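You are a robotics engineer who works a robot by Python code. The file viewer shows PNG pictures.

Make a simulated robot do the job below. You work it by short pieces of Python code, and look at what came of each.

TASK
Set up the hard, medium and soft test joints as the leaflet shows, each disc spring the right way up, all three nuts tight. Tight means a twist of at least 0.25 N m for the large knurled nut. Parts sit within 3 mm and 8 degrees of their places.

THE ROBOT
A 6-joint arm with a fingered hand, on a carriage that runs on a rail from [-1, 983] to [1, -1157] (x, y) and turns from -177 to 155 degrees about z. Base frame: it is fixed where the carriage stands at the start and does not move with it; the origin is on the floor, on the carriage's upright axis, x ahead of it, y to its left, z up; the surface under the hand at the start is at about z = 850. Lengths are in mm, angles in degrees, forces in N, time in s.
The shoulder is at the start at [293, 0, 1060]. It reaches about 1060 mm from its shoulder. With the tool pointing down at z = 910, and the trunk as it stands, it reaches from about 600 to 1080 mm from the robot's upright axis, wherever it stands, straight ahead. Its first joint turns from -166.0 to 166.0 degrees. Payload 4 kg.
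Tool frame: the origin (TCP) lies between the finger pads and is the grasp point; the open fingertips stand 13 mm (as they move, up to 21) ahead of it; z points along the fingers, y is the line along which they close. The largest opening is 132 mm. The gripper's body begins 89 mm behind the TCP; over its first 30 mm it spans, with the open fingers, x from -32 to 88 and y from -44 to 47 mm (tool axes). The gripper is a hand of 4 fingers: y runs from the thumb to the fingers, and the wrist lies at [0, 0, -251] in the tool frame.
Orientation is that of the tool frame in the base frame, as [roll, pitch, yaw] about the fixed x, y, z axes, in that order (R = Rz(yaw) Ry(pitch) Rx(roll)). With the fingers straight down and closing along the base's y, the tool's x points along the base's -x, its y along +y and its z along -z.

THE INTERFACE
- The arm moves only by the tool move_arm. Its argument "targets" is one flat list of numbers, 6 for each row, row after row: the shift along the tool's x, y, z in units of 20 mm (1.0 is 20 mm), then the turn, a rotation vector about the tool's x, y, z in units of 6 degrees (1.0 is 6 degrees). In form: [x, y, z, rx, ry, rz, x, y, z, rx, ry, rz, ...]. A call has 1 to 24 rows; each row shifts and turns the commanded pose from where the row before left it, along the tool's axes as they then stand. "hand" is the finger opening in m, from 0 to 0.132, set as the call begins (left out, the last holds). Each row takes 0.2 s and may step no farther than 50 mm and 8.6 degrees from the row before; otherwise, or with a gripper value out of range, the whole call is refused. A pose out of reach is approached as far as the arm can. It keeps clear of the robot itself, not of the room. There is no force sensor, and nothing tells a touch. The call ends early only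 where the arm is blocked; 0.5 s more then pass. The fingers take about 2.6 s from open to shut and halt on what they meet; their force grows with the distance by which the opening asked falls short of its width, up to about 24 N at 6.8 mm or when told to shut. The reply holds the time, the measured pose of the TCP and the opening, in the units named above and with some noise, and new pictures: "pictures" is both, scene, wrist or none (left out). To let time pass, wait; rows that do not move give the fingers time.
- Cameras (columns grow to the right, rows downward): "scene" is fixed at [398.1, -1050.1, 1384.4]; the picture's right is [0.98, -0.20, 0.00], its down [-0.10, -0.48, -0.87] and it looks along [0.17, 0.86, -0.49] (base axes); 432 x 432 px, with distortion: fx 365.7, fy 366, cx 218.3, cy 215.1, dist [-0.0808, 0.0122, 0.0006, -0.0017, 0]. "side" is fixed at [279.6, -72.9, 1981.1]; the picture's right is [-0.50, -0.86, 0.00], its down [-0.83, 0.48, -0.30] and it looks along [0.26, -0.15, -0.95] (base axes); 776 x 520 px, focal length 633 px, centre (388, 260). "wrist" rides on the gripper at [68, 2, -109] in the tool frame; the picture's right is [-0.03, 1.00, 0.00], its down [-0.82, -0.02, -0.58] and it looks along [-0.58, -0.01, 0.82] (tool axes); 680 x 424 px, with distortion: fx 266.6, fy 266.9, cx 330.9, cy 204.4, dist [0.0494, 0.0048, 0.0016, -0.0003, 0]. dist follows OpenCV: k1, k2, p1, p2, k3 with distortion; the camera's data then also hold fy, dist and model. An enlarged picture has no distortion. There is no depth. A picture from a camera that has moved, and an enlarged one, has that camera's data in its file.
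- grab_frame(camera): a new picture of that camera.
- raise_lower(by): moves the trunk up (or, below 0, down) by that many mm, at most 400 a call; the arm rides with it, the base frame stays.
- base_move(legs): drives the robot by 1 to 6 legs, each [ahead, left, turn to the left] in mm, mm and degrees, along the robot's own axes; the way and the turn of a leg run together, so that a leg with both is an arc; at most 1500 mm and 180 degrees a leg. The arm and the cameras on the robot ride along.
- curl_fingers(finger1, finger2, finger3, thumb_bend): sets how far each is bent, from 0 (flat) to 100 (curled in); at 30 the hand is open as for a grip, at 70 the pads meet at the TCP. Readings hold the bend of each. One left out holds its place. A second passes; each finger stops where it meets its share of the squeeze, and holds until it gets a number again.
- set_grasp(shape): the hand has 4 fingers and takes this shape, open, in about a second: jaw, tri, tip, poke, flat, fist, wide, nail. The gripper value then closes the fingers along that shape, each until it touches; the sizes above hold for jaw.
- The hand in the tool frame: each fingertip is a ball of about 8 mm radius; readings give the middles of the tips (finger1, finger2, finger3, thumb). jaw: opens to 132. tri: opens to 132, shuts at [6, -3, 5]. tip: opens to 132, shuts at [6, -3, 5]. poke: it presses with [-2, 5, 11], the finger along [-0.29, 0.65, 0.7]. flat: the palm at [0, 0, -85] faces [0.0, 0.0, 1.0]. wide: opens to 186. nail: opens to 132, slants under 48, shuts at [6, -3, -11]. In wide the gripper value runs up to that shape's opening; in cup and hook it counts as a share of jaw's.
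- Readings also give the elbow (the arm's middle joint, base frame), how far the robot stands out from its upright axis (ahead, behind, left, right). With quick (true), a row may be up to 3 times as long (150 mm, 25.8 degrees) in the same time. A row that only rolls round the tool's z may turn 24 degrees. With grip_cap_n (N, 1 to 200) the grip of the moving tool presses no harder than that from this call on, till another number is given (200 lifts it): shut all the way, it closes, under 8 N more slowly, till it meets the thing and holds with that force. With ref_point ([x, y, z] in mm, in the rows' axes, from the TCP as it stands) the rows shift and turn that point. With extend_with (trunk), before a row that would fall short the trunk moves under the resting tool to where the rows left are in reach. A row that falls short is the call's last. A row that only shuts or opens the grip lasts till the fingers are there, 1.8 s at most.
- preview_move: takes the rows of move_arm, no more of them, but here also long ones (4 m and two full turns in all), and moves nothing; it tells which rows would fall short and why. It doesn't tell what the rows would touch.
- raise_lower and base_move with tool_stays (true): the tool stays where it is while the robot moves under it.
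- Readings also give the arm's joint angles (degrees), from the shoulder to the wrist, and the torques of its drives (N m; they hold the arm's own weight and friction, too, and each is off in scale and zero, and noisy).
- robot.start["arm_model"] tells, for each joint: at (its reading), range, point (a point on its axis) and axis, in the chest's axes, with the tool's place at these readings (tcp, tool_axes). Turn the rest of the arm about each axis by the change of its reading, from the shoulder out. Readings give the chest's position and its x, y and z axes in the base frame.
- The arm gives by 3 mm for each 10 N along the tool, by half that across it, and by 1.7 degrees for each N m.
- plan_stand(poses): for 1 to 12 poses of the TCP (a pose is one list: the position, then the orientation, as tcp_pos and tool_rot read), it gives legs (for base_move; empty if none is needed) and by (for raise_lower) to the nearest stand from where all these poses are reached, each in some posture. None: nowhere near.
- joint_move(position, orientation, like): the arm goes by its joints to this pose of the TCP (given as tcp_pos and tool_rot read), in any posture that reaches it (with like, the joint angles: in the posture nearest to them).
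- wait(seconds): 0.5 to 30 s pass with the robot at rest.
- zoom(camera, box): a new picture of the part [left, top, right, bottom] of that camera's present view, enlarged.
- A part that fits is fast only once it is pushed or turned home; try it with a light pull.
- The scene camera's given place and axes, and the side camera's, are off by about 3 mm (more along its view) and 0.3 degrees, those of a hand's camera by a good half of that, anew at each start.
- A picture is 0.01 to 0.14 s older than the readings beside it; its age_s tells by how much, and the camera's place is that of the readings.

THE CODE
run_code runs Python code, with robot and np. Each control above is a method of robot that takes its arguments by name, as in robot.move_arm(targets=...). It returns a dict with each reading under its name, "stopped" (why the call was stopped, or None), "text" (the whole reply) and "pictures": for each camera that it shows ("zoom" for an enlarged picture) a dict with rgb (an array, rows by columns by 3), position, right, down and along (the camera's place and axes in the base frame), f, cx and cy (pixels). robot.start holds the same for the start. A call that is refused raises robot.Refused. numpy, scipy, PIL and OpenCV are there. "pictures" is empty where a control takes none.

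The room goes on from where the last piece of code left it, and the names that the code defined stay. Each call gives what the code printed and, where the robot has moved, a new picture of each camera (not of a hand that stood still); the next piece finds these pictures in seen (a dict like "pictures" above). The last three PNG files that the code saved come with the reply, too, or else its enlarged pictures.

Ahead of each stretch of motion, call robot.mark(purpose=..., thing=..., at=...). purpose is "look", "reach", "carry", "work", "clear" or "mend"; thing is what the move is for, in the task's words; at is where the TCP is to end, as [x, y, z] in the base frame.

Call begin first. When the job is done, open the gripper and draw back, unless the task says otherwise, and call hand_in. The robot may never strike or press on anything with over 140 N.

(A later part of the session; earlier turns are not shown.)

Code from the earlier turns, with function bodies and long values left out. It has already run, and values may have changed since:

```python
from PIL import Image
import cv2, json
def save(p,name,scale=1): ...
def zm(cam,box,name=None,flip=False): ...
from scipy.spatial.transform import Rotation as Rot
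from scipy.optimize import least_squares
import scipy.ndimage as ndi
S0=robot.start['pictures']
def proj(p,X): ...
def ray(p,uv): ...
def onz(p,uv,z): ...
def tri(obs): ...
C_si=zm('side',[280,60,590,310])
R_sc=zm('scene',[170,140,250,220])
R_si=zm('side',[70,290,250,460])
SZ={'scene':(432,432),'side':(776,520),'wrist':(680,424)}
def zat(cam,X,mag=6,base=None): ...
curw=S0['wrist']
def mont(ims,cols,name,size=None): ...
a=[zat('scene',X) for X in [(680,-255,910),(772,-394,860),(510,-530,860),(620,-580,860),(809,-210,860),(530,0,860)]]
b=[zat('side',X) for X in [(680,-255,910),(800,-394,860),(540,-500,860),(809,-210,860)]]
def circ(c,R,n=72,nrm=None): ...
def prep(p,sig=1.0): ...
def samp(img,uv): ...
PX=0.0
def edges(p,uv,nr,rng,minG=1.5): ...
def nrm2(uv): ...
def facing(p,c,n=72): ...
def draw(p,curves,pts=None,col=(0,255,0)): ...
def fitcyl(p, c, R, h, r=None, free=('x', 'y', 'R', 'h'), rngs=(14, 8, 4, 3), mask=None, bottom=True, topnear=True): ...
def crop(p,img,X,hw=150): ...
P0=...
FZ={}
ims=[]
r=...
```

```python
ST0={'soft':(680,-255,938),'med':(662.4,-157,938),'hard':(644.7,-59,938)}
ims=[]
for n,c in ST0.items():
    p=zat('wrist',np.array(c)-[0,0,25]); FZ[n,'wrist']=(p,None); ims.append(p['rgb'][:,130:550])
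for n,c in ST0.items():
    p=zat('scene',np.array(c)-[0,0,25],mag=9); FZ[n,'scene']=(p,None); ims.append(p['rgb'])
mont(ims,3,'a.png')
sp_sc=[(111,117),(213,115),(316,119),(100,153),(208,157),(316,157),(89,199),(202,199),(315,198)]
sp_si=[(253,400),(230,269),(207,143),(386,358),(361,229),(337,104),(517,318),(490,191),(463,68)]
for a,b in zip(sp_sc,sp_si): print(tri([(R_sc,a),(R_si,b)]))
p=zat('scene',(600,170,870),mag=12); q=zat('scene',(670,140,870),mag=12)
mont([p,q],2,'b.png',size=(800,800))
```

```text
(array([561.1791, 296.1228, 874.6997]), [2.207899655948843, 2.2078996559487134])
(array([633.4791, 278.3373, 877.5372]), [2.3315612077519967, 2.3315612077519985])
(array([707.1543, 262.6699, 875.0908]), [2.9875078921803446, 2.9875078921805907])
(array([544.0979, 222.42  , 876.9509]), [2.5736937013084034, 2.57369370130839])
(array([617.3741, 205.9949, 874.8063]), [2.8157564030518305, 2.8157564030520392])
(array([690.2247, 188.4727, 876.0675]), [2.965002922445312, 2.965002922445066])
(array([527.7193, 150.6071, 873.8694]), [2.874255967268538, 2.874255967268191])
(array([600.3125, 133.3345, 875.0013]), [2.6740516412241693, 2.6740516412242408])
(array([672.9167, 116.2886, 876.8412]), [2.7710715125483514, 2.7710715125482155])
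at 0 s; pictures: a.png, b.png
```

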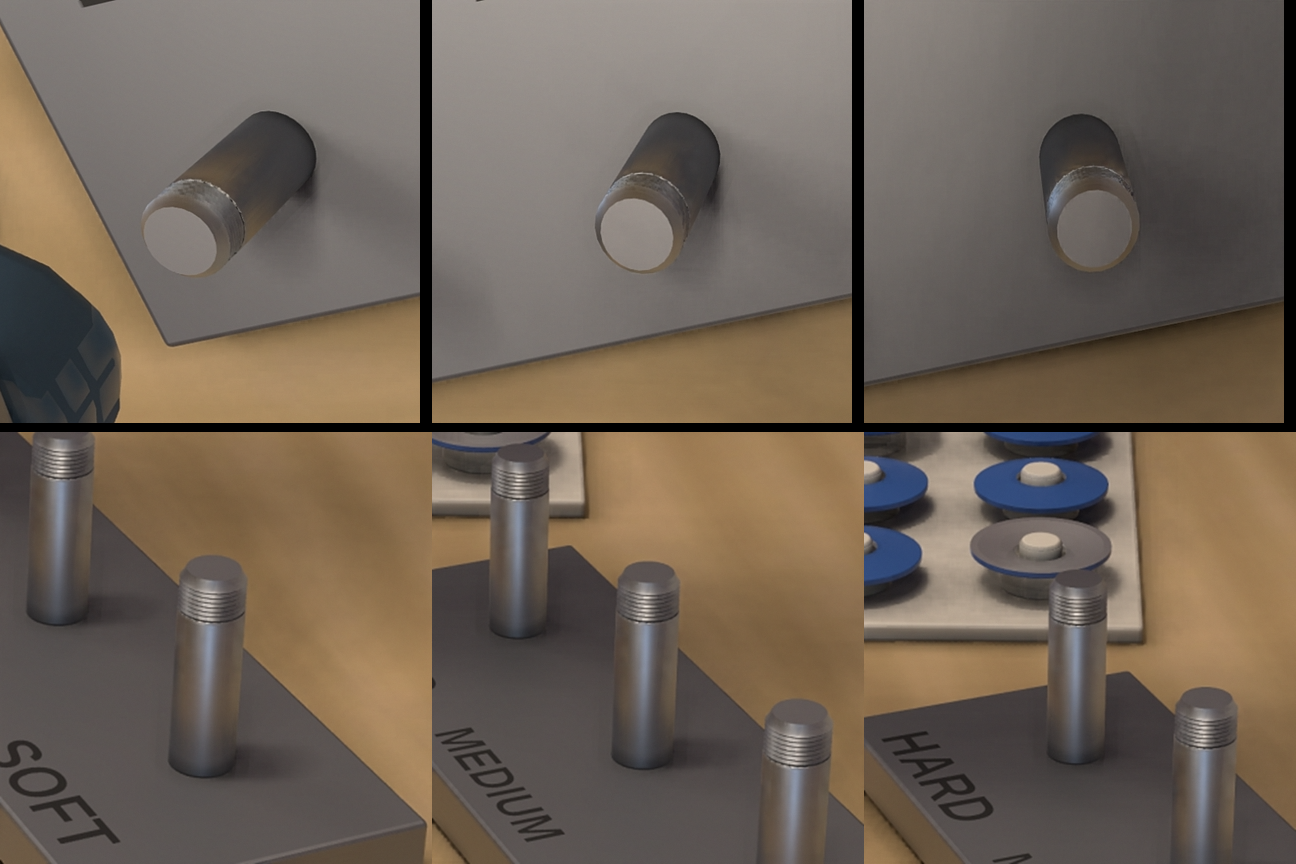

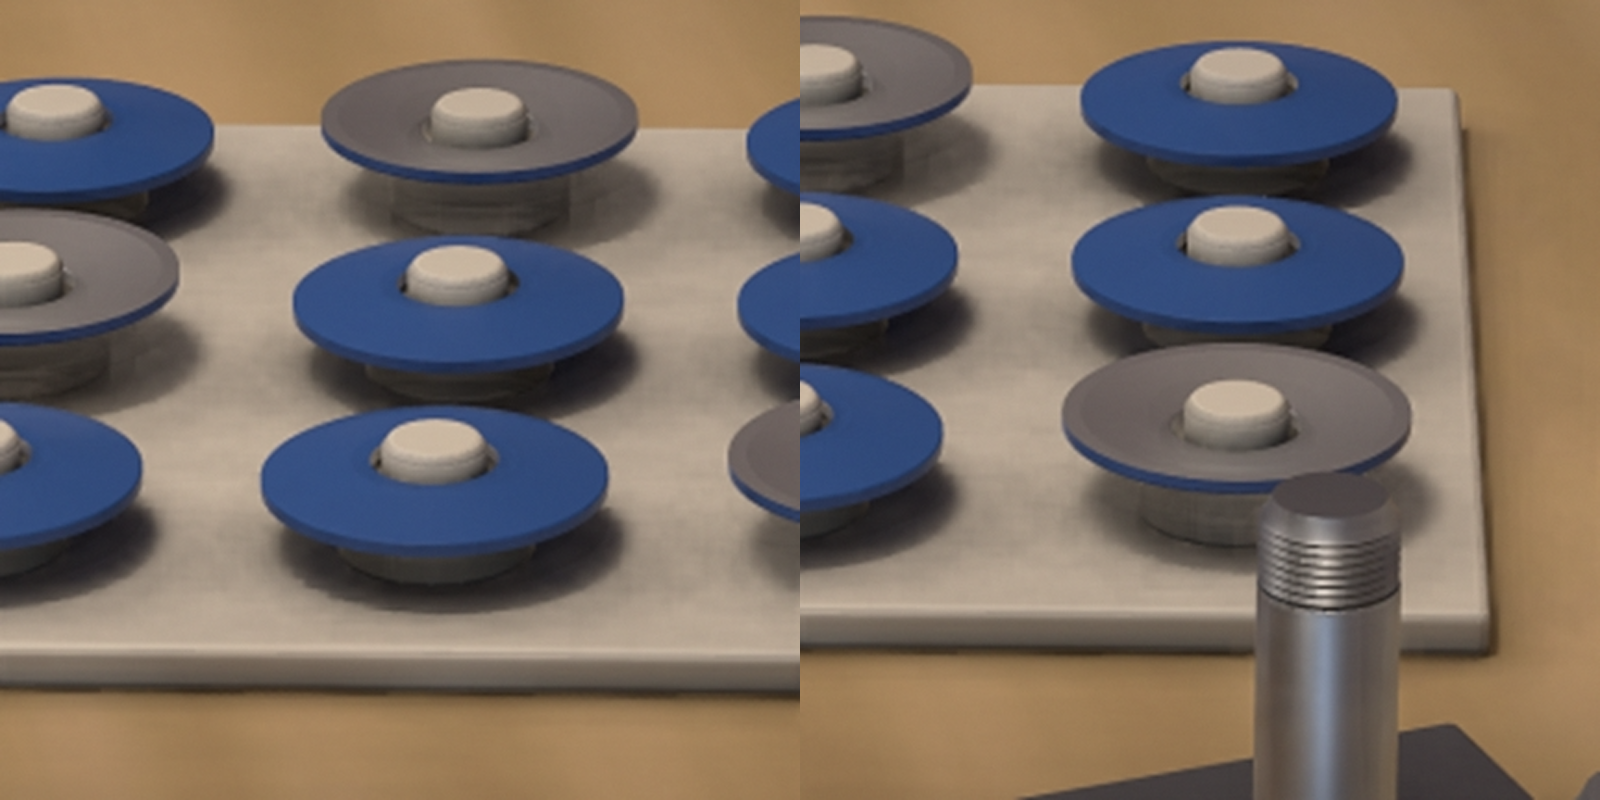

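```python
def fitcirc(p,c,R,free=('x','y','R'),rngs=(10,6,3,2),sel=None,minG=1.0,n=72):
    v=dict(x=c[0],y=c[1],z=c[2],R=R)
    for rg in rngs:
        C=circ((v['x'],v['y'],v['z']),v['R'],n); uv=proj(p,C);nr=nrm2(uv);e,ok,g=edges(p,uv,nr,rg,minG)
        if sel is not None: ok&=sel(facing(p,(v['x'],v['y']),n),uv)
        x0=np.array([v[k] for k in free],float)
        def res(x):
            vv=dict(v);vv.update(zip(free,x))
            return np.concatenate([((proj(p,circ((vv['x'],vv['y'],vv['z']),vv['R'],n))-e)*nr).sum(1)[ok],0.01*(x-x0)])
        s=least_squares(res,x0,loss='cauchy',f_scale=max(0.5,rg/6)); v.update(zip(free,s.x))
    v['rms']=float(np.median(abs(s.fun)));v['n']=int(ok.sum())
    v['img']=draw(p,[circ((v['x'],v['y'],v['z']),v['R'],n)[ok]])
    return v
def show(v): return {k:round(float(x),2) for k,x in v.items() if k!='img'}
def cen(v): return np.array([v['x'],v['y'],v['z']])
ims=[]
man={('soft','wrist'):(130+180,241),('med','wrist'):(130+637-432,232),('hard','wrist'):(130+1094-864,229),
('soft','scene'):(213,570-432),('med','scene'):(649-432,575-432),('hard','scene'):(1079-864,581-432)}
for (n,cam),uv in man.items():
    p=FZ[n,cam][0]; c=onz(p,uv,938); v=fitcirc(p,c,8,rngs=(4,3,2),minG=0.5); FZ[n,cam]=(p,v); print(n,cam,show(v)); ims.append(crop(p,v['img'],cen(v),80))
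for n,uv in [('soft',(238,289)),('med',(147,360))]:
    c=onz(C_si,uv,938); p=zat('side',c); v=fitcirc(p,c,8,rngs=(4,3,2),minG=0.5); FZ[n,'side']=(p,v); print(n,show(v)); ims.append(crop(p,v['img'],cen(v),80))
mont(ims,4,'a.png',size=(320,320))
# springs: peg tops
ims=[]
sp_w=[None]*9
for i,(a,b) in enumerate(zip(sp_sc,sp_si)):
    n='peg%d'%i
    for cam,pp,uv in [('scene',R_sc,np.array(a)-[0,3]),('side',R_si,b)]:
        c=onz(pp,uv,878); p=zat(cam,c); v=fitcirc(p,c,8,rngs=(5,3,2)); FZ[n,cam]=(p,v); print(n,cam,show(v)); ims.append(crop(p,v['img'],cen(v),60))
mont(ims,6,'b.png',size=(240,240))
WR=zm('wrist',[420,0,680,162])
```

```text
soft wrist {'x': 677.98, 'y': -250.94, 'z': 938.0, 'R': 7.88, 'rms': 0.07, 'n': 60.0}
med wrist {'x': 660.28, 'y': -153.41, 'z': 938.0, 'R': 7.89, 'rms': 0.06, 'n': 61.0}
hard wrist {'x': 642.6, 'y': -55.69, 'z': 938.0, 'R': 7.9, 'rms': 0.09, 'n': 63.0}
soft scene {'x': 679.76, 'y': -253.17, 'z': 938.0, 'R': 7.92, 'rms': 0.07, 'n': 59.0}
med scene {'x': 661.87, 'y': -154.67, 'z': 938.0, 'R': 7.92, 'rms': 0.05, 'n': 59.0}
hard scene {'x': 643.89, 'y': -56.01, 'z': 938.0, 'R': 7.92, 'rms': 0.09, 'n': 55.0}
soft {'x': 682.98, 'y': -255.38, 'z': 938.0, 'R': 7.96, 'rms': 0.07, 'n': 64.0}
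med {'x': 665.41, 'y': -156.86, 'z': 938.0, 'R': 7.97, 'rms': 0.05, 'n': 67.0}
peg0 scene {'x': 558.58, 'y': 297.01, 'z': 878.0, 'R': 7.74, 'rms': 0.08, 'n': 57.0}
peg0 side {'x': 563.17, 'y': 295.7, 'z': 878.0, 'R': 8.31, 'rms': 0.17, 'n': 31.0}
peg1 scene {'x': 631.61, 'y': 280.91, 'z': 878.0, 'R': 7.65, 'rms': 0.14, 'n': 56.0}
peg1 side {'x': 636.2, 'y': 278.61, 'z': 878.0, 'R': 8.31, 'rms': 0.09, 'n': 28.0}
peg2 scene {'x': 704.61, 'y': 264.32, 'z': 878.0, 'R': 7.76, 'rms': 0.12, 'n': 48.0}
peg2 side {'x': 709.46, 'y': 261.9, 'z': 878.0, 'R': 8.51, 'rms': 0.14, 'n': 34.0}
peg3 scene {'x': 541.73, 'y': 223.97, 'z': 878.0, 'R': 7.58, 'rms': 0.15, 'n': 49.0}
peg3 side {'x': 546.26, 'y': 222.88, 'z': 878.0, 'R': 8.42, 'rms': 0.18, 'n': 34.0}
peg4 scene {'x': 614.79, 'y': 206.88, 'z': 878.0, 'R': 7.86, 'rms': 0.14, 'n': 56.0}
peg4 side {'x': 619.12, 'y': 205.74, 'z': 878.0, 'R': 8.33, 'rms': 0.13, 'n': 31.0}
peg5 scene {'x': 687.84, 'y': 190.69, 'z': 878.0, 'R': 7.81, 'rms': 0.15, 'n': 52.0}
peg5 side {'x': 693.24, 'y': 189.49, 'z': 878.0, 'R': 7.51, 'rms': 0.09, 'n': 53.0}
peg6 scene {'x': 524.87, 'y': 150.24, 'z': 878.0, 'R': 7.79, 'rms': 0.16, 'n': 56.0}
peg6 side {'x': 529.87, 'y': 150.62, 'z': 878.0, 'R': 7.5, 'rms': 0.15, 'n': 46.0}
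peg7 scene {'x': 597.78, 'y': 134.02, 'z': 878.0, 'R': 7.78, 'rms': 0.16, 'n': 58.0}
peg7 side {'x': 601.94, 'y': 132.98, 'z': 878.0, 'R': 8.36, 'rms': 0.13, 'n': 45.0}
peg8 scene {'x': 670.89, 'y': 117.3, 'z': 878.0, 'R': 7.55, 'rms': 0.14, 'n': 54.0}
peg8 side {'x': 676.01, 'y': 116.45, 'z': 878.0, 'R': 7.4, 'rms': 0.08, 'n': 62.0}
at 0 s; pictures: a.png, b.png
```

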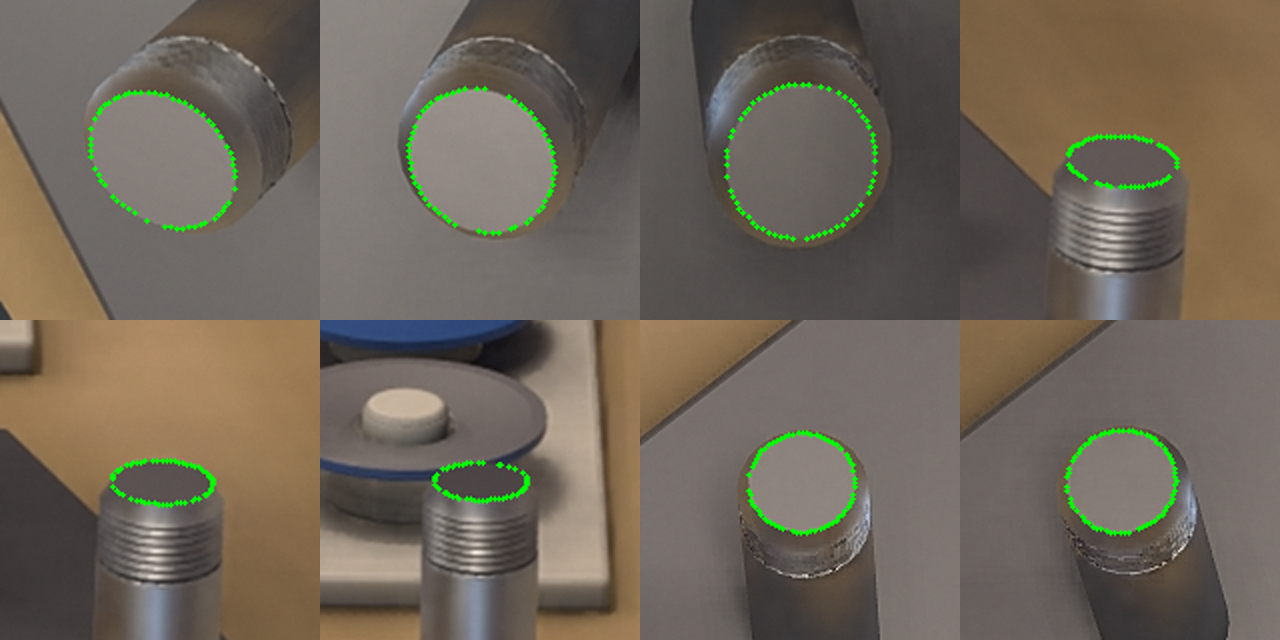

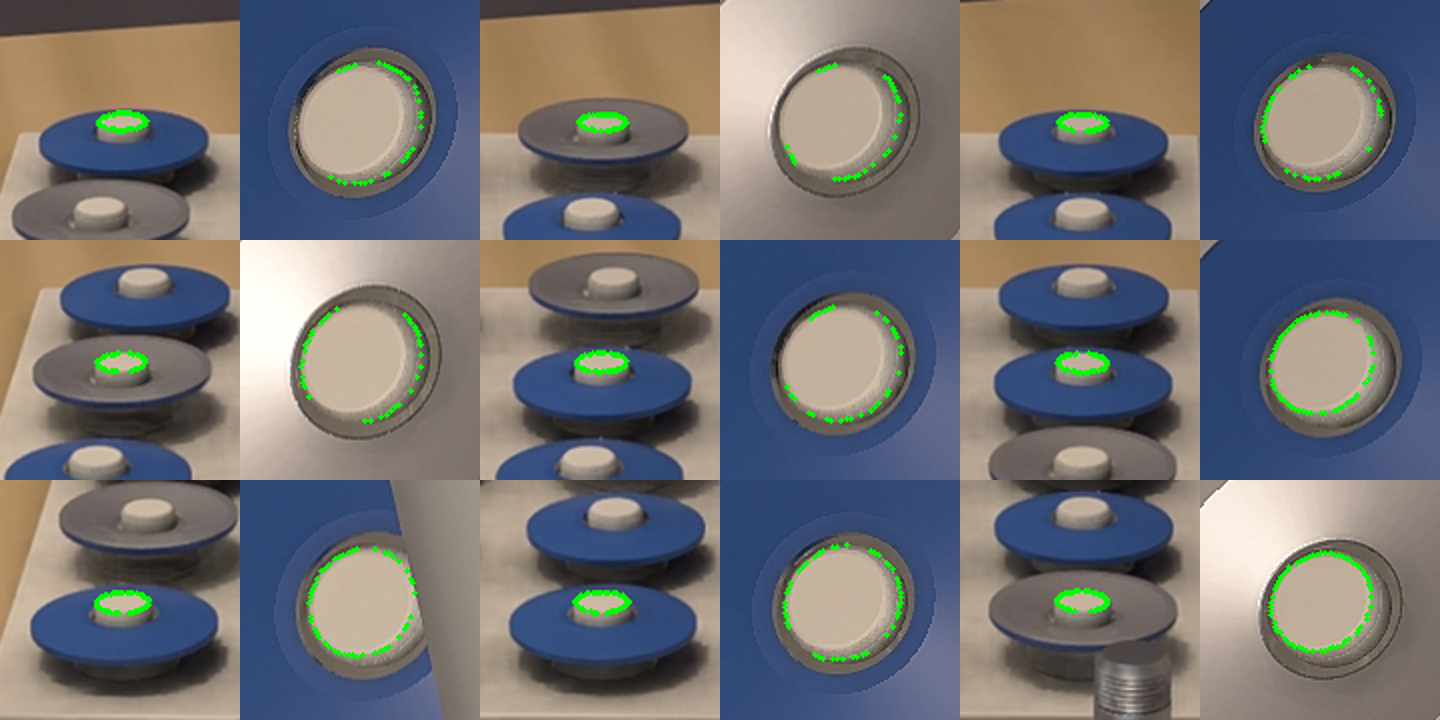

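```python
for k in list(FZ):
    if k[0].startswith('peg'): 
        FZ[('P'+k[0][3:],k[1])]=FZ.pop(k)
PEG={i:cen(FZ['P%d'%i,'scene'][1]) for i in range(9)}
silver={1,3,8}
OBS=[]  # (name, cam, picture, centre pixel)
ims=[]
for i in range(9):
    zr=873.5 if i in silver else 870
    for cam in ['scene','side','wrist']:
        c=PEG[i].copy(); c[2]=zr
        if cam=='side': c[:2]+=[4,-1]
        if cam=='wrist':
            c[:2]+=[-2,-1]
            u,v=proj(curw,c)[0]
            if not(20<u<660 and 15<v<400): continue
        p=zat(cam,c)
        v=fitcyl(p,c,28,2.0,None,free=('x','y','R'),rngs=(16,10,6,3,2),topnear=False)
        FZ['s%d'%i,cam]=(p,v); print(i,cam,show(v)); ims.append(crop(p,v['img'],cen(v),160))
mont(ims,7,'a.png',size=(220,220))
ims=[]
for n in ['y1','y2','n3','green']:
    v0=FZ[n,'scene'][1]; c=cen(v0)+[-2,2,0]; p=zat('wrist',c)
    v=fitcyl(p,c,v0['R'],v0['h'],None,free=('x','y','R'),rngs=(20,12,8,4,3)); FZ[n,'wrist']=(p,v); print(n,show(v)); ims.append(crop(p,v['img'],cen(v),200))
c=onz(R_sc,(126,312),882); p=zat('scene',c); v=fitcyl(p,c,19,30,10.2,free=('x','y','R','h','r')); FZ['orange','scene']=(p,v); print(show(v)); ims.append(crop(p,v['img'],cen(v),200))
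mont(ims,3,'b.png')
```

```text
Traceback (most recent call last):
  File "code12", line 20, in <module>
    FZ['s%d'%i,cam]=(p,v); print(i,cam,show(v)); ims.append(crop(p,v['img'],cen(v),160))
                                       ~~~~^^^
  File "code11", line 15, in show
    def show(v): return {k:round(float(x),2) for k,x in v.items() if k!='img'}
                                 ~~~~~^^^
TypeError: float() argument must be a string or a real number, not 'NoneType'
at 0 s; pictures: 091_zoom.png
```

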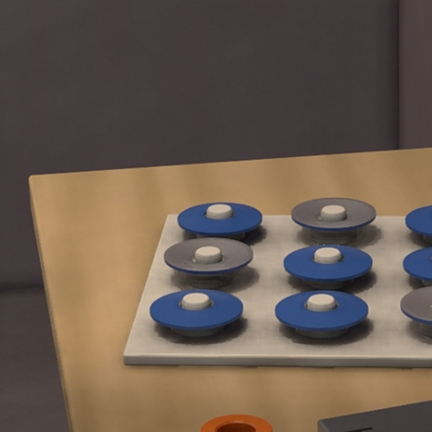

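```python
def show(v): return {k:round(float(x),2) for k,x in v.items() if k!='img' and x is not None}
ims=[]
for i in range(9):
    zr=873.5 if i in silver else 870
    for cam in ['scene','side','wrist']:
        c=PEG[i].copy(); c[2]=zr
        if cam=='side': c[:2]+=[4,-1]
        if cam=='wrist':
            c[:2]+=[-2,-1]
            u,v=proj(curw,c)[0]
            if not(20<u<660 and 15<v<400): continue
        p=zat(cam,c)
        v=fitcyl(p,c,28,2.0,None,free=('x','y','R'),rngs=(16,10,6,3,2) if cam!='scene' else (6,4,3,2),topnear=False)
        FZ['s%d'%i,cam]=(p,v); print(i,cam,show(v)); ims.append(crop(p,v['img'],cen(v),160))
mont(ims,7,'a.png',size=(220,220))
ims=[]
for n in ['y1','y2','n3','green']:
    v0=FZ[n,'scene'][1]; c=cen(v0)+[-2,2,0]; p=zat('wrist',c)
    v=fitcyl(p,c,v0['R'],v0['h'],None,free=('x','y','R'),rngs=(20,12,8,4,3)); FZ[n,'wrist']=(p,v); print(n,show(v)); ims.append(crop(p,v['img'],cen(v),200))
c=onz(R_sc,(126,312),882); p=zat('scene',c); v=fitcyl(p,c,19,30,10.2,free=('x','y','R','h','r')); FZ['orange','scene']=(p,v); print(show(v)); ims.append(crop(p,v['img'],cen(v),200))
mont(ims,3,'b.png')
```

```text
0 scene {'x': 559.36, 'y': 302.2, 'z': 870.0, 'R': 27.91, 'h': 2.0, 'rms': 0.06, 'n': 44.0}
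0 side {'x': 564.68, 'y': 297.48, 'z': 870.0, 'R': 28.02, 'h': 2.0, 'rms': 0.08, 'n': 63.0}
1 scene {'x': 632.95, 'y': 287.83, 'z': 873.5, 'R': 28.08, 'h': 2.0, 'rms': 0.11, 'n': 46.0}
1 side {'x': 637.29, 'y': 279.67, 'z': 873.5, 'R': 26.12, 'h': 2.0, 'rms': 0.34, 'n': 38.0}
1 wrist {'x': 630.07, 'y': 282.77, 'z': 873.5, 'R': 26.35, 'h': 2.0, 'rms': 0.35, 'n': 27.0}
2 scene {'x': 706.07, 'y': 269.51, 'z': 870.0, 'R': 27.89, 'h': 2.0, 'rms': 0.05, 'n': 42.0}
2 side {'x': 711.24, 'y': 263.27, 'z': 870.0, 'R': 27.99, 'h': 2.0, 'rms': 0.12, 'n': 52.0}
2 wrist {'x': 704.41, 'y': 264.51, 'z': 870.0, 'R': 27.94, 'h': 2.0, 'rms': 0.1, 'n': 50.0}
3 scene {'x': 542.64, 'y': 230.36, 'z': 873.5, 'R': 28.11, 'h': 2.0, 'rms': 0.08, 'n': 49.0}
3 side {'x': 546.72, 'y': 223.46, 'z': 873.5, 'R': 26.19, 'h': 2.0, 'rms': 0.3, 'n': 38.0}
4 scene {'x': 615.79, 'y': 211.78, 'z': 870.0, 'R': 27.94, 'h': 2.0, 'rms': 0.05, 'n': 47.0}
4 side {'x': 620.8, 'y': 207.18, 'z': 870.0, 'R': 27.98, 'h': 2.0, 'rms': 0.13, 'n': 60.0}
4 wrist {'x': 614.65, 'y': 208.61, 'z': 870.0, 'R': 27.94, 'h': 2.0, 'rms': 0.08, 'n': 61.0}
5 scene {'x': 689.18, 'y': 195.74, 'z': 870.0, 'R': 27.89, 'h': 2.0, 'rms': 0.05, 'n': 39.0}
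5 side {'x': 693.96, 'y': 190.03, 'z': 870.0, 'R': 28.01, 'h': 2.0, 'rms': 0.06, 'n': 58.0}
5 wrist {'x': 687.55, 'y': 191.59, 'z': 870.0, 'R': 27.93, 'h': 2.0, 'rms': 0.09, 'n': 45.0}
6 scene {'x': 525.61, 'y': 154.78, 'z': 870.0, 'R': 27.98, 'h': 2.0, 'rms': 0.11, 'n': 53.0}
6 side {'x': 530.25, 'y': 151.09, 'z': 870.0, 'R': 28.0, 'h': 2.0, 'rms': 0.05, 'n': 41.0}
7 scene {'x': 598.8, 'y': 138.53, 'z': 870.0, 'R': 27.95, 'h': 2.0, 'rms': 0.08, 'n': 51.0}
7 side {'x': 603.48, 'y': 133.98, 'z': 870.0, 'R': 28.0, 'h': 2.0, 'rms': 0.06, 'n': 55.0}
7 wrist {'x': 597.77, 'y': 135.73, 'z': 870.0, 'R': 27.94, 'h': 2.0, 'rms': 0.14, 'n': 59.0}
8 scene {'x': 672.43, 'y': 123.38, 'z': 873.5, 'R': 28.15, 'h': 2.0, 'rms': 0.11, 'n': 46.0}
8 side {'x': 675.66, 'y': 116.89, 'z': 873.5, 'R': 26.19, 'h': 2.0, 'rms': 0.29, 'n': 42.0}
8 wrist {'x': 669.66, 'y': 118.44, 'z': 873.5, 'R': 25.99, 'h': 2.0, 'rms': 0.23, 'n': 31.0}
y1 {'x': 690.72, 'y': -373.71, 'z': 859.0, 'R': 28.78, 'h': 7.74, 'rms': 0.14, 'n': 61.0}
y2 {'x': 579.03, 'y': -461.13, 'z': 859.0, 'R': 28.76, 'h': 8.0, 'rms': 0.15, 'n': 71.0}
n3 {'x': 813.42, 'y': -548.84, 'z': 867.5, 'R': 19.41, 'h': 15.88, 'rms': 0.4, 'n': 88.0}
green {'x': 805.15, 'y': -205.23, 'z': 871.5, 'R': 18.67, 'h': 17.5, 'rms': 0.08, 'n': 97.0}
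{'x': 522.82, 'y': -39.37, 'z': 882.0, 'R': 18.82, 'h': 28.18, 'r': 9.98, 'rms': 0.22, 'n': 153.0}
at 0 s; pictures: a.png, b.png
```

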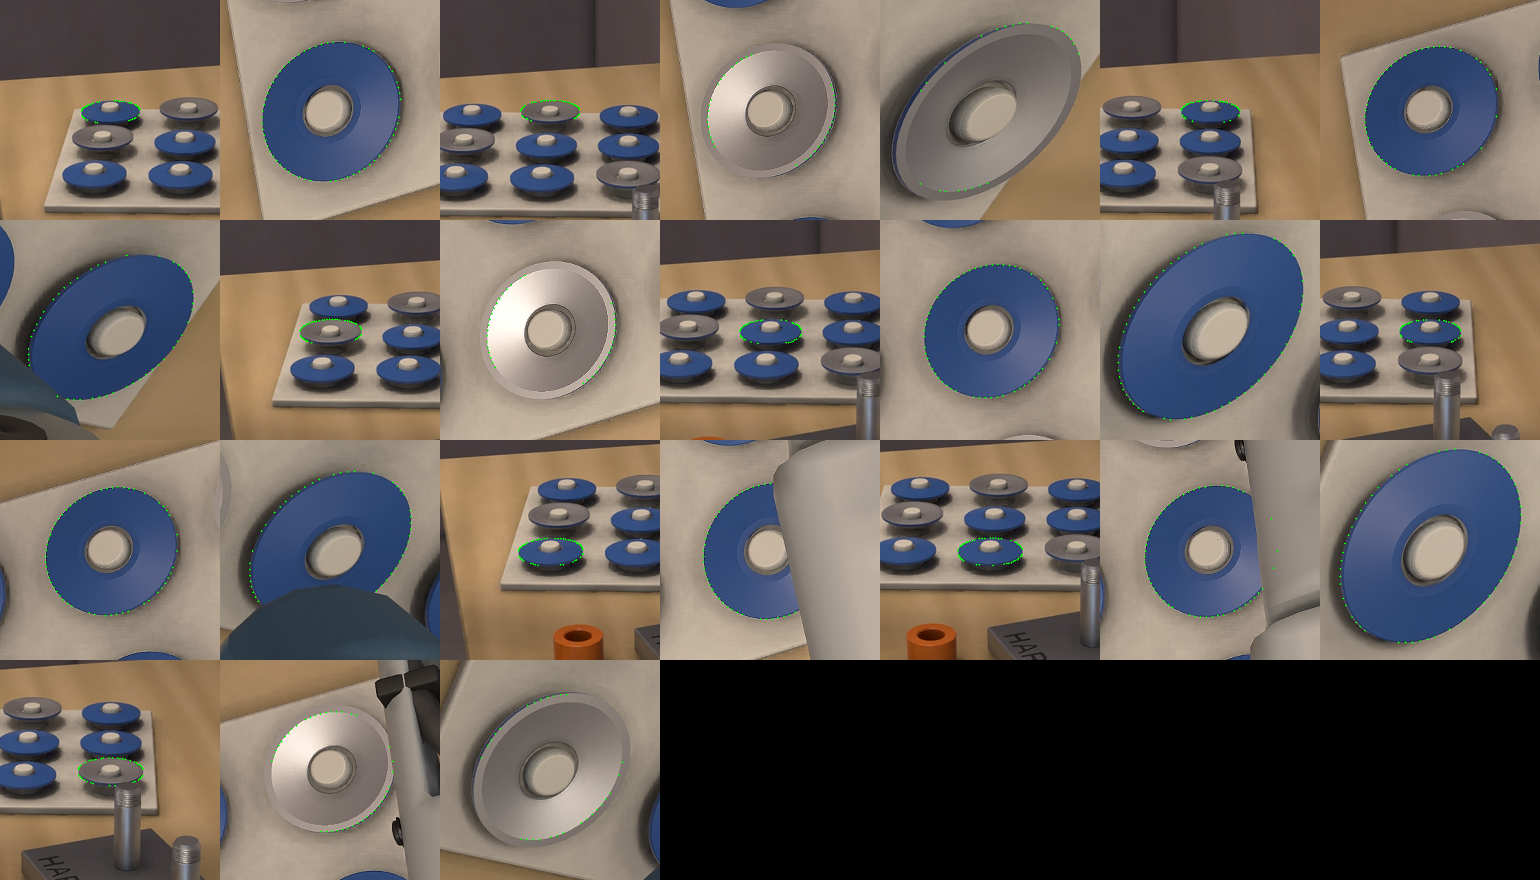

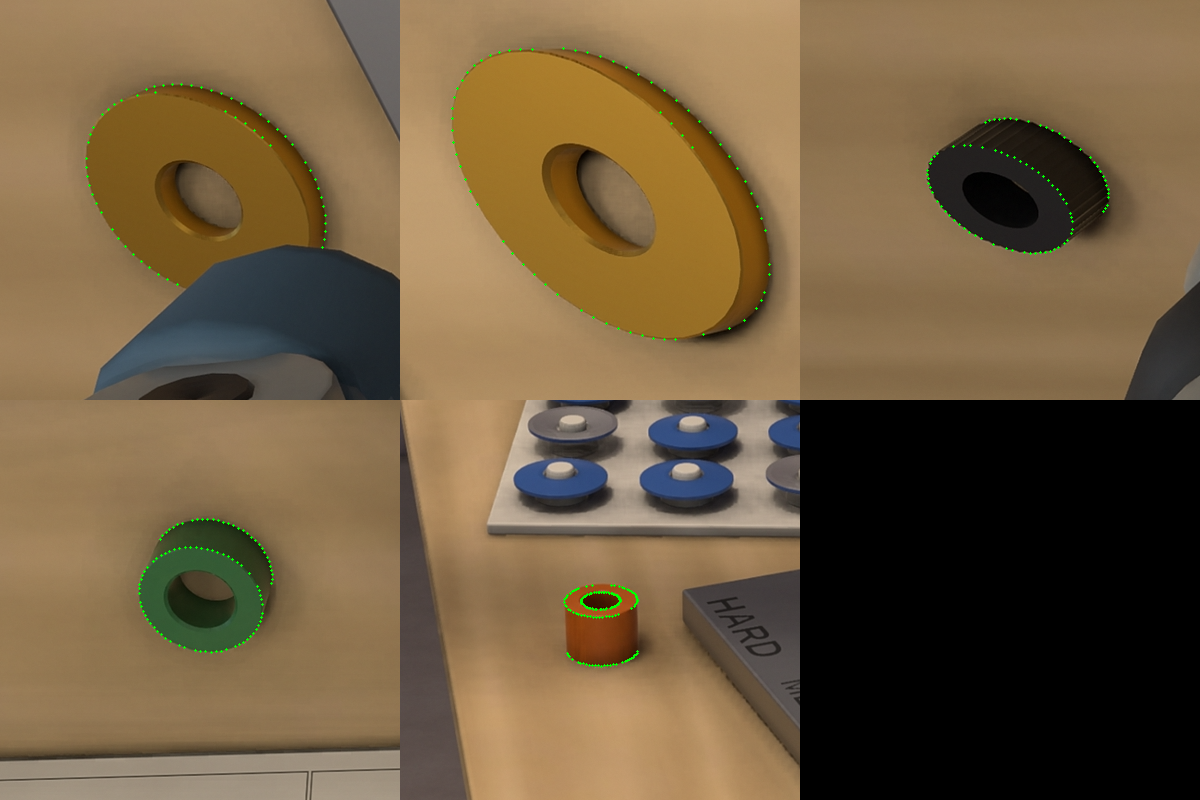

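```python
np.set_printoptions(precision=2,suppress=True,linewidth=170)
def Rm(rpy): return Rot.from_euler('xyz',rpy,degrees=True).as_matrix()
OBS=[]
for (n,cam),(p,v) in FZ.items():
    if n.startswith('P') or v is None: continue
    if n in('s1','s3','s8') and cam!='scene': continue
    if (n,cam)==('y2','side'): continue
    OBS.append((n,cam,{k:p[k] for k in ['position','right','down','along','f','cx','cy']},proj(p,cen(v))[0]))
def corr(p,d,cam):
    # d: 3 shift + 3 rotvec(deg), in the camera's own axes
    A=np.stack([p['right'],p['down'],p['along']],1); U,_,Vt=np.linalg.svd(A); A=U@Vt
    B=A@Rot.from_rotvec(np.radians(d[3:6])).as_matrix()
    q=dict(p); q['position']=np.asarray(p['position'])+A@d[:3]; q['right'],q['down'],q['along']=B.T
    return q
def grp(n):
    if n.startswith('red'): return 'red'
    if n in('y1','y2','y3'): return 'y'
    if n in('n1','n2','n3'): return 'n'
    if n in('soft','med','hard'): return 'stud'
    if n in('s1','s3','s8'): return 'sil'
    if n[0]=='s': return 'blue'
    return n
HT={'red':15,'y':8,'n':16,'green':17.7,'orange':28.2}
def BA(OBS):
    names=sorted({o[0] for o in OBS}); cams=['scene','side','wrist']
    def unpack(x):
        D={c:x[6*i:6*i+6] for i,c in enumerate(cams)}
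        zt,zs,zb=x[18:21]; Z={'stud':zs,'blue':zb,'sil':zb+2.6}; Z.update({k:zt+h for k,h in HT.items()})
        X={n:np.array([x[21+2*i],x[22+2*i],Z[grp(n)]]) for i,n in enumerate(names)}
        return D,X,zt
    def res(x):
        D,X,zt=unpack(x); r=[]
        for n,cam,p,uv in OBS:
            q=corr(p,D[cam],cam); d=np.linalg.norm(X[n]-q['position'])
            r+=list((proj(q,X[n])[0]-uv)/p['f']*d/(0.15 if grp(n) in('stud','blue','n') else 0.3))
        for c in cams:
            k=1 if c!='wrist' else 0.55
            r+=list(D[c]/(np.array([2,2,4,.2,.2,.2])*k))
        r.append((zt-850)/5)
        return np.array(r)
    x0=np.r_[np.zeros(18),851,938,870,np.concatenate([onz(o[2],o[3],870)[:2] for o in [[o for o in OBS if o[0]==n][0] for n in names]])]
    s=least_squares(res,x0,loss='soft_l1'); D,X,zt=unpack(s.x)
    return D,X,zt,s
D,X,zt,s=BA(OBS)
print(D,zt,np.sqrt(np.mean(s.fun**2)))
for n in X: print(n,X[n])
print(np.linalg.norm(X['soft']-X['med']),np.linalg.norm(X['hard']-X['med']),np.linalg.norm(X['s0']-X['s2'])/2,np.linalg.norm(X['s0']-X['s6'])/2)
poses=[[*X[n][:2],X[n][2]-3,180,0,167] for n in ['orange','red1','red3','n3','n2','s6','s0','s2','s7']]+[[*X[n][:2],1000,180,0,167] for n in['hard','soft']]
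print(robot.plan_stand(poses=poses)['text'])
```

```text
{'scene': array([-0.26,  0.32, -0.45, -0.09,  0.04,  0.07]), 'side': array([-0.76,  1.83,  0.55, -0.09,  0.04, -0.2 ]), 'wrist': array([-0.32,  0.48, -0.29, -0.15, -0.06, -0.07])} 848.1399284450964 0.39624442951544564
green [ 810.66 -208.14  865.84]
hard [644.55 -56.38 935.76]
med [ 662.47 -154.97  935.76]
n1 [ 773.37 -393.98  864.14]
n2 [ 845.13 -393.04  864.14]
n3 [ 818.21 -555.74  864.14]
orange [524.22 -32.8  876.34]
red1 [ 515.66 -333.23  863.14]
red2 [ 500.38 -485.32  863.14]
red3 [ 518.12 -572.36  863.14]
s0 [559.93 298.83 868.58]
s1 [633.76 286.39 871.18]
s2 [706.31 265.04 868.58]
s3 [543.43 229.46 871.18]
s4 [616.2  208.75 868.58]
s5 [689.38 191.83 868.58]
s6 [526.06 152.42 868.58]
s7 [599.21 135.59 868.58]
s8 [673.15 122.36 871.18]
soft [ 680.37 -253.45  935.76]
y1 [ 693.55 -377.57  856.14]
y2 [ 580.77 -465.72  856.14]
y3 [ 618.45 -580.37  856.14]
100.0981278907051 100.19830125094809 75.11449155832405 75.13865802606111
legs: [[0.1, -150.4, 0.0]]
by: -200.0
at 0 s; pictures: scene, wrist, side
```

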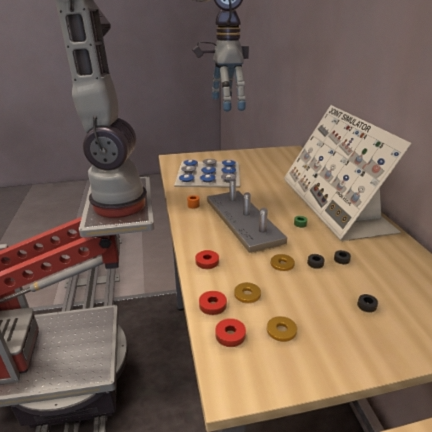

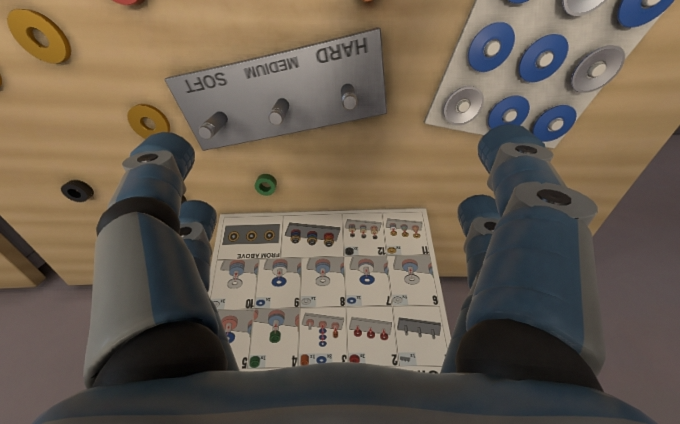

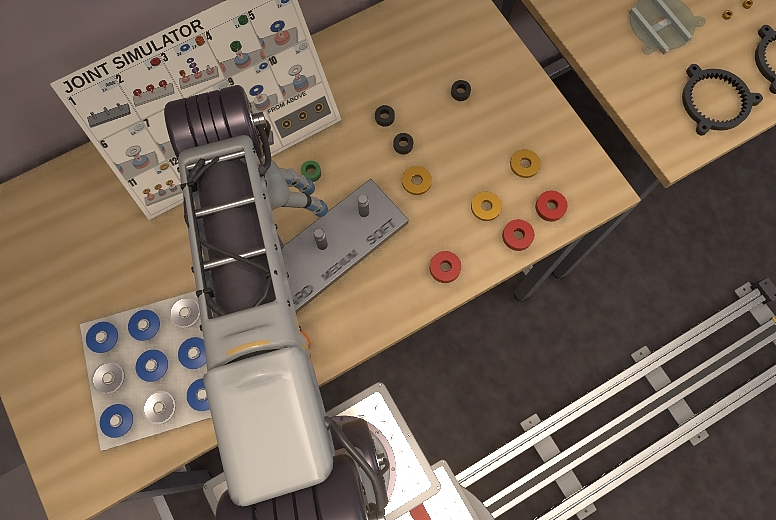

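```python
AM=robot.start['arm_model']; q0=np.array(AM['at']); AX=np.array(AM['axis']); PT=np.array(AM['point']); RG=np.array(AM['range'])
JI=[0,1,3,4,5,6]
def fk(q):
    R=np.eye(3);t=np.zeros(3)
    for j in JI:
        Rj=Rot.from_rotvec(AX[j]/np.linalg.norm(AX[j])*np.radians(q[j]-q0[j])).as_matrix()
        t=t+R@(PT[j]-Rj@PT[j]); R=R@Rj
    return R@np.array(AM['tcp'])+t, R@np.array(AM['tool_axes']).T
def ik(P,yaw,chest,head=0,qi=None):
    Rc=Rm([0,0,head]); Pl=Rc.T@(np.array(P)-chest); Rl=Rc.T@Rm([180,0,yaw])
    qi=q0.copy() if qi is None else np.array(qi,float)
    def f(x):
        q=qi.copy();q[JI]=x;p,R=fk(q)
        return np.r_[p-Pl,Rot.from_matrix(R@Rl.T).as_rotvec()*300]
    s=least_squares(f,qi[JI]);q=qi.copy();q[JI]=s.x
    return q,s.cost
for ch in [(291.5,0,1060),(291.5,0,810),(291.5,0,760),(291.5,-150,860),(291.5,-200,900),(291.5,-180,860)]:
    print(ch)
    for n,z in [('orange',862),('red1',855),('red3',855),('n3',856),('s6',870),('s2',870),('hard',890),('hard',990),('soft',890)]:
        q,c=ik([*X[n][:2],z],167,np.array(ch)); print('  ',n,q[JI].round(0),round(c,2))
```

```text
(291.5, 0, 1060)
   orange [  8.  10. 157.   0.  13. -85.] 0.0
   red1 [  56.   24.  131.    0.   25. -133.] 0.0
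   red3 [  68.   43.   91.    0.   45. -145.] 0.0
   n3 [  47.   65.   46.    0.   69. -124.] 0.0
   s6 [-33.  12. 150.   0.  18. -44.] 0.0
   s2 [-33.  30. 116.   0.  35. -44.] 0.0
   hard [  9.  15. 138.   0.  27. -86.] 0.0
   hard [  9.   3. 132.   0.  45. -86.] 0.0
   soft [  33.   25.  120.    0.   35. -110.] 0.0
(291.5, 0, 810)
   orange [  8. -23. 135.   0.  68. -85.] 0.0
   red1 [  56.    1.  115.    0.   64. -133.] 0.0
   red3 [  68.   29.   75.    0.   76. -145.] 0.0
   n3 [  47.   63.   11.    0.  104. -124.] 93.84
   s6 [-33. -17. 129.   0.  68. -44.] 0.0
   s2 [-33.  12.  99.   0.  69. -44.] 0.0
   hard [  9.  -7. 117.   0.  69. -86.] 0.0
   hard [  9.  -8. 103.   0.  85. -86.] 0.0
   soft [  33.    8.  101.    0.   71. -110.] 0.0
(291.5, 0, 760)
   orange [  8. -25. 128.   0.  76. -85.] 0.0
   red1 [  56.   -1.  109.    0.   72. -133.] 0.0
   red3 [  68.   29.   69.    0.   83. -145.] 0.0
   n3 [  47.   60.   11.    0.  105. -124.] 424.59
   s6 [-33. -18. 123.   0.  76. -44.] 0.0
   s2 [-33.  11.  93.   0.  77. -44.] 0.0
   hard [  9.  -8. 111.   0.  77. -86.] 0.0
   hard [  9.  -8.  95.   0.  92. -86.] 0.0
   soft [  33.    6.   95.    0.   79. -110.] 0.0
(291.5, -150, 860)
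   orange [-27. -16. 138.   0.  58. -50.] 0.0
   red1 [  39.  -11.  135.    0.   56. -116.] 0.0
   red3 [  62.   13.  108.    0.   59. -139.] 0.0
   n3 [  38.   38.   68.    0.   74. -115.] 0.0
   s6 [-52.   0. 121.   0.  58. -25.] 0.0
   s2 [-45.  26.  86.   0.  68. -32.] 0.0
   hard [-15.  -3. 122.   0.  61. -62.] 0.0
   hard [-15.  -7. 110.   0.  77. -62.] 0.0
   soft [ 15.   2. 116.   0.  62. -92.] 0.0
(291.5, -200, 900)
   orange [-36.  -9. 139.   0.  50. -41.] 0.0
   red1 [  31.  -12.  143.    0.   49. -108.] 0.0
   red3 [  59.   11.  118.    0.   51. -136.] 0.0
   n3 [  34.   35.   79.    0.   66. -111.] 0.0
   s6 [-56.   8. 119.   0.  53. -21.] 0.0
   s2 [-48.  33.  81.   0.  66. -29.] 0.0
   hard [-22.   1. 124.   0.  55. -55.] 0.0
   hard [-22.  -4. 113.   0.  71. -55.] 0.0
   soft [  8.   3. 122.   0.  55. -85.] 0.0
(291.5, -180, 860)
   orange [-32. -14. 136.   0.  58. -45.] 0.0
   red1 [  34.  -14.  138.    0.   56. -111.] 0.0
   red3 [  60.   10.  112.    0.   58. -137.] 0.0
   n3 [  36.   35.   73.    0.   72. -113.] 0.0
   s6 [-55.   3. 118.   0.  59. -22.] 0.0
   s2 [-47.  29.  81.   0.  70. -30.] 0.0
   hard [-19.  -2. 121.   0.  62. -58.] 0.0
   hard [-19.  -6. 108.   0.  77. -58.] 0.0
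   soft [ 11.   1. 117.   0.  62. -88.] 0.0
at 0 s; pictures: none, as the robot has not moved
```

```python
a=zm('scene',[185,30,275,120]); b=zm('scene',[0,110,230,340]); 
mont([a,b],2,'a.png',size=(800,800))
zm('side',[280,340,520,520],'b.png')
for uv in [(160,155),(207,430)]: print(onz(S0['scene'],uv,849))
for uv in [(149,219),(341,121)]: print('leaflet bottom',onz(S0['side'],uv,850))
print(tri([(S0['side'],(52,81)),(S0['scene'],(331,106))]), tri([(S0['side'],(341,121)),(S0['scene'],(340,239))]))
```

```text
[448.55 467.89 849.  ]
[ 442.87 -745.44  849.  ]
leaflet bottom [885.75 103.17 850.  ]
leaflet bottom [ 885.86 -315.96  850.  ]
(array([1026.33,  100.05, 1117.25]), [4.653706255771147, 4.653706255770993]) (array([ 880.5 , -313.93,  858.21]), [0.8645826848907218, 0.8645826848904636])
at 0 s; pictures: a.png, b.png
```

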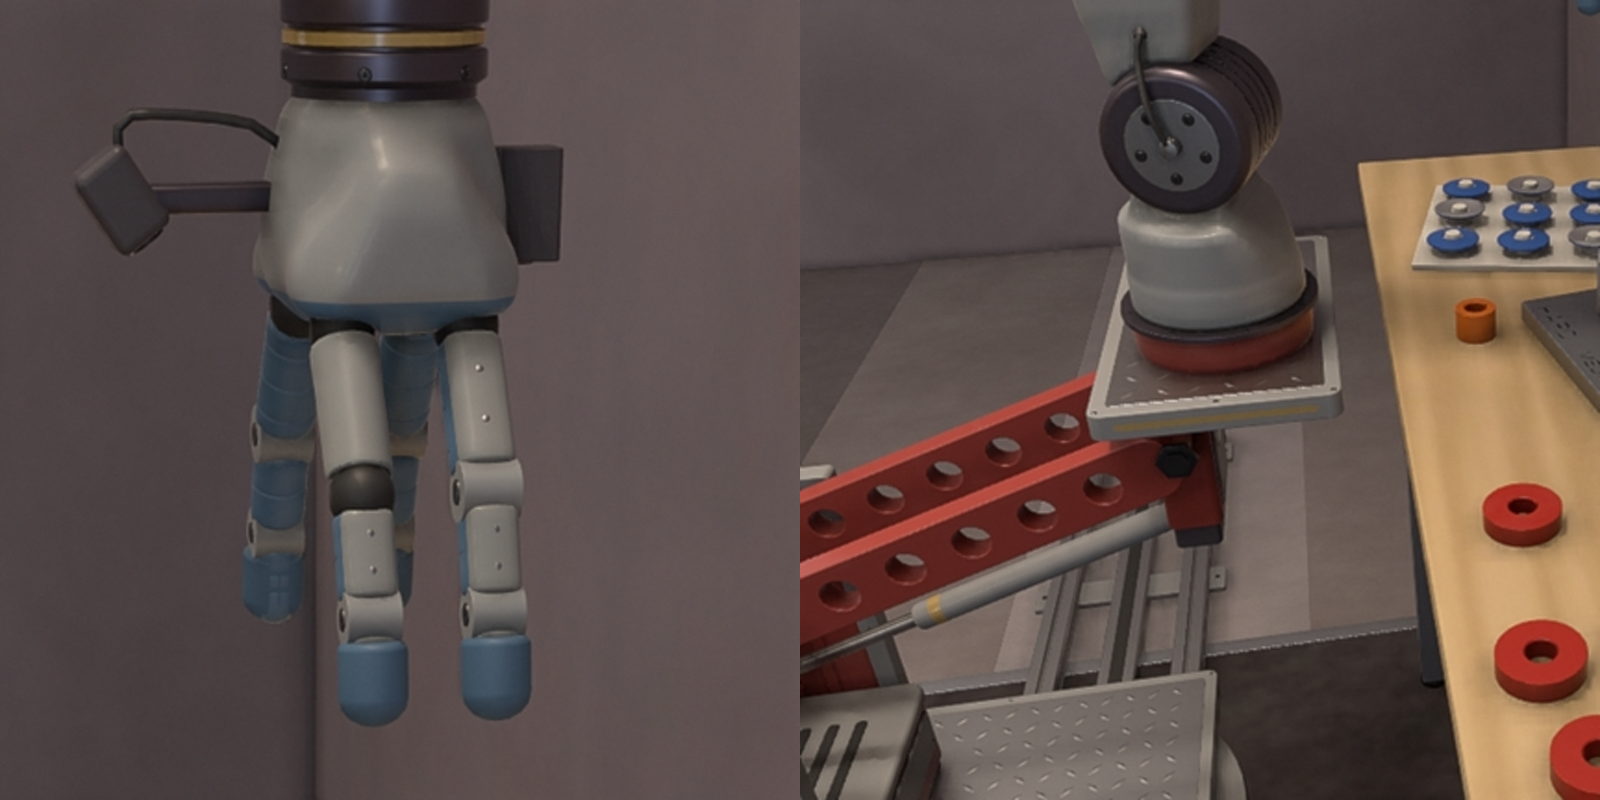

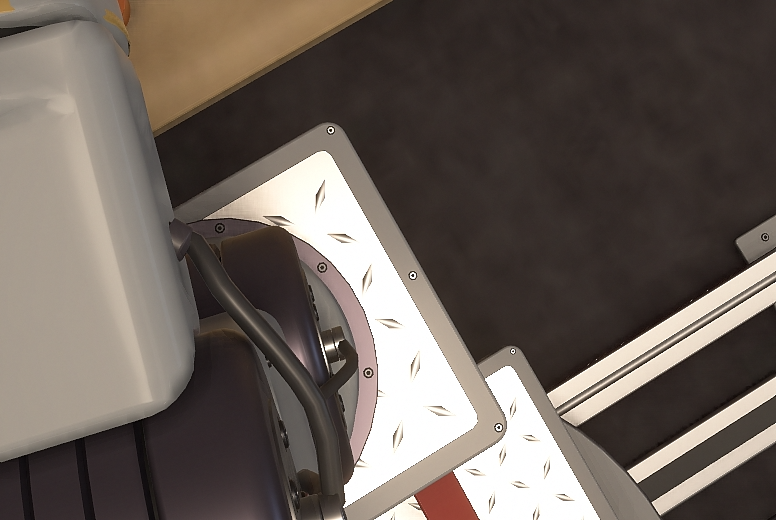

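```python
for n,z in [('orange',862),('red1',855),('red3',855),('n3',856),('n3',900),('s6',870),('s2',870),('s2',980),('hard',890),('soft',890)]:
    q,c=ik([*X[n][:2],z],167,np.array([206,-206,1060]),-45); print('  ',n,q[JI].round(0),round(c,2))
robot.mark(purpose='reach',thing='red spacer ring',at=[500,-485,862])
r=robot.base_move(legs=[[0,0,-45]])
print(r['text'])
```

```text
orange [-74.  20. 138.   0.  23. -48.] 0.0
   red1 [-23.  19. 142.   0.  19. -99.] 0.0
   red3 [   5.   30.  118.    0.   32. -127.] 0.0
   n3 [ -15.   54.   69.    0.   57. -107.] 0.0
   n3 [ -15.   51.   67.    0.   62. -107.] 0.0
   s6 [  87. -137.  118.   -0.  199. -209.] 0.0
   s2 [-88.  51.  73.   0.  56. -34.] 0.0
   s2 [-88.  44.  68.   0.  68. -34.] 0.0
   hard [-64.  25. 120.   0.  35. -58.] 0.0
   soft [-39.  26. 118.   0.  36. -83.] 0.0
time: 4.9
tcp_pos: [573.1, -243.2, 1183.6]
tool_rot: [-180.0, 0.0, 164.3]
gripper_width: 131.7
shape: jaw
bend: [30.0, 30.0, 30.0, 30.0]
fingertips: [[17.3, 74.2, 4.7], [-18.0, 74.1, 4.7], [-17.5, -74.1, 5.7], [18.4, -74.5, 4.6]]
joint angles: [13.6, -10.8, 0.0, 114.3, 0.0, 76.4, -103.6]
joint torques: [0.35, -6.68, -0.11, -8.4, -0.02, -0.14, 0.02]
elbow: [247.6, -59.9, 1482.7]
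trunk travel left (down, up): [-375.0, 253.0]
robot x, y, heading: [-0.5, -3.5, -15.6]
stands out: [666.0, 455.0, 1203.0, 1370.0]
chest position: [282.0, -78.6, 1059.7]
chest axes: [[0.9627, -0.2707, 0.0], [0.2707, 0.9627, 0.0], [0.0, 0.0, 1.0]]
stopped in leg 1: the robot was blocked (the scanner: something stands in the base's way); the commanded pose is now the measured one
at 5 s; pictures: scene, wrist, side
```

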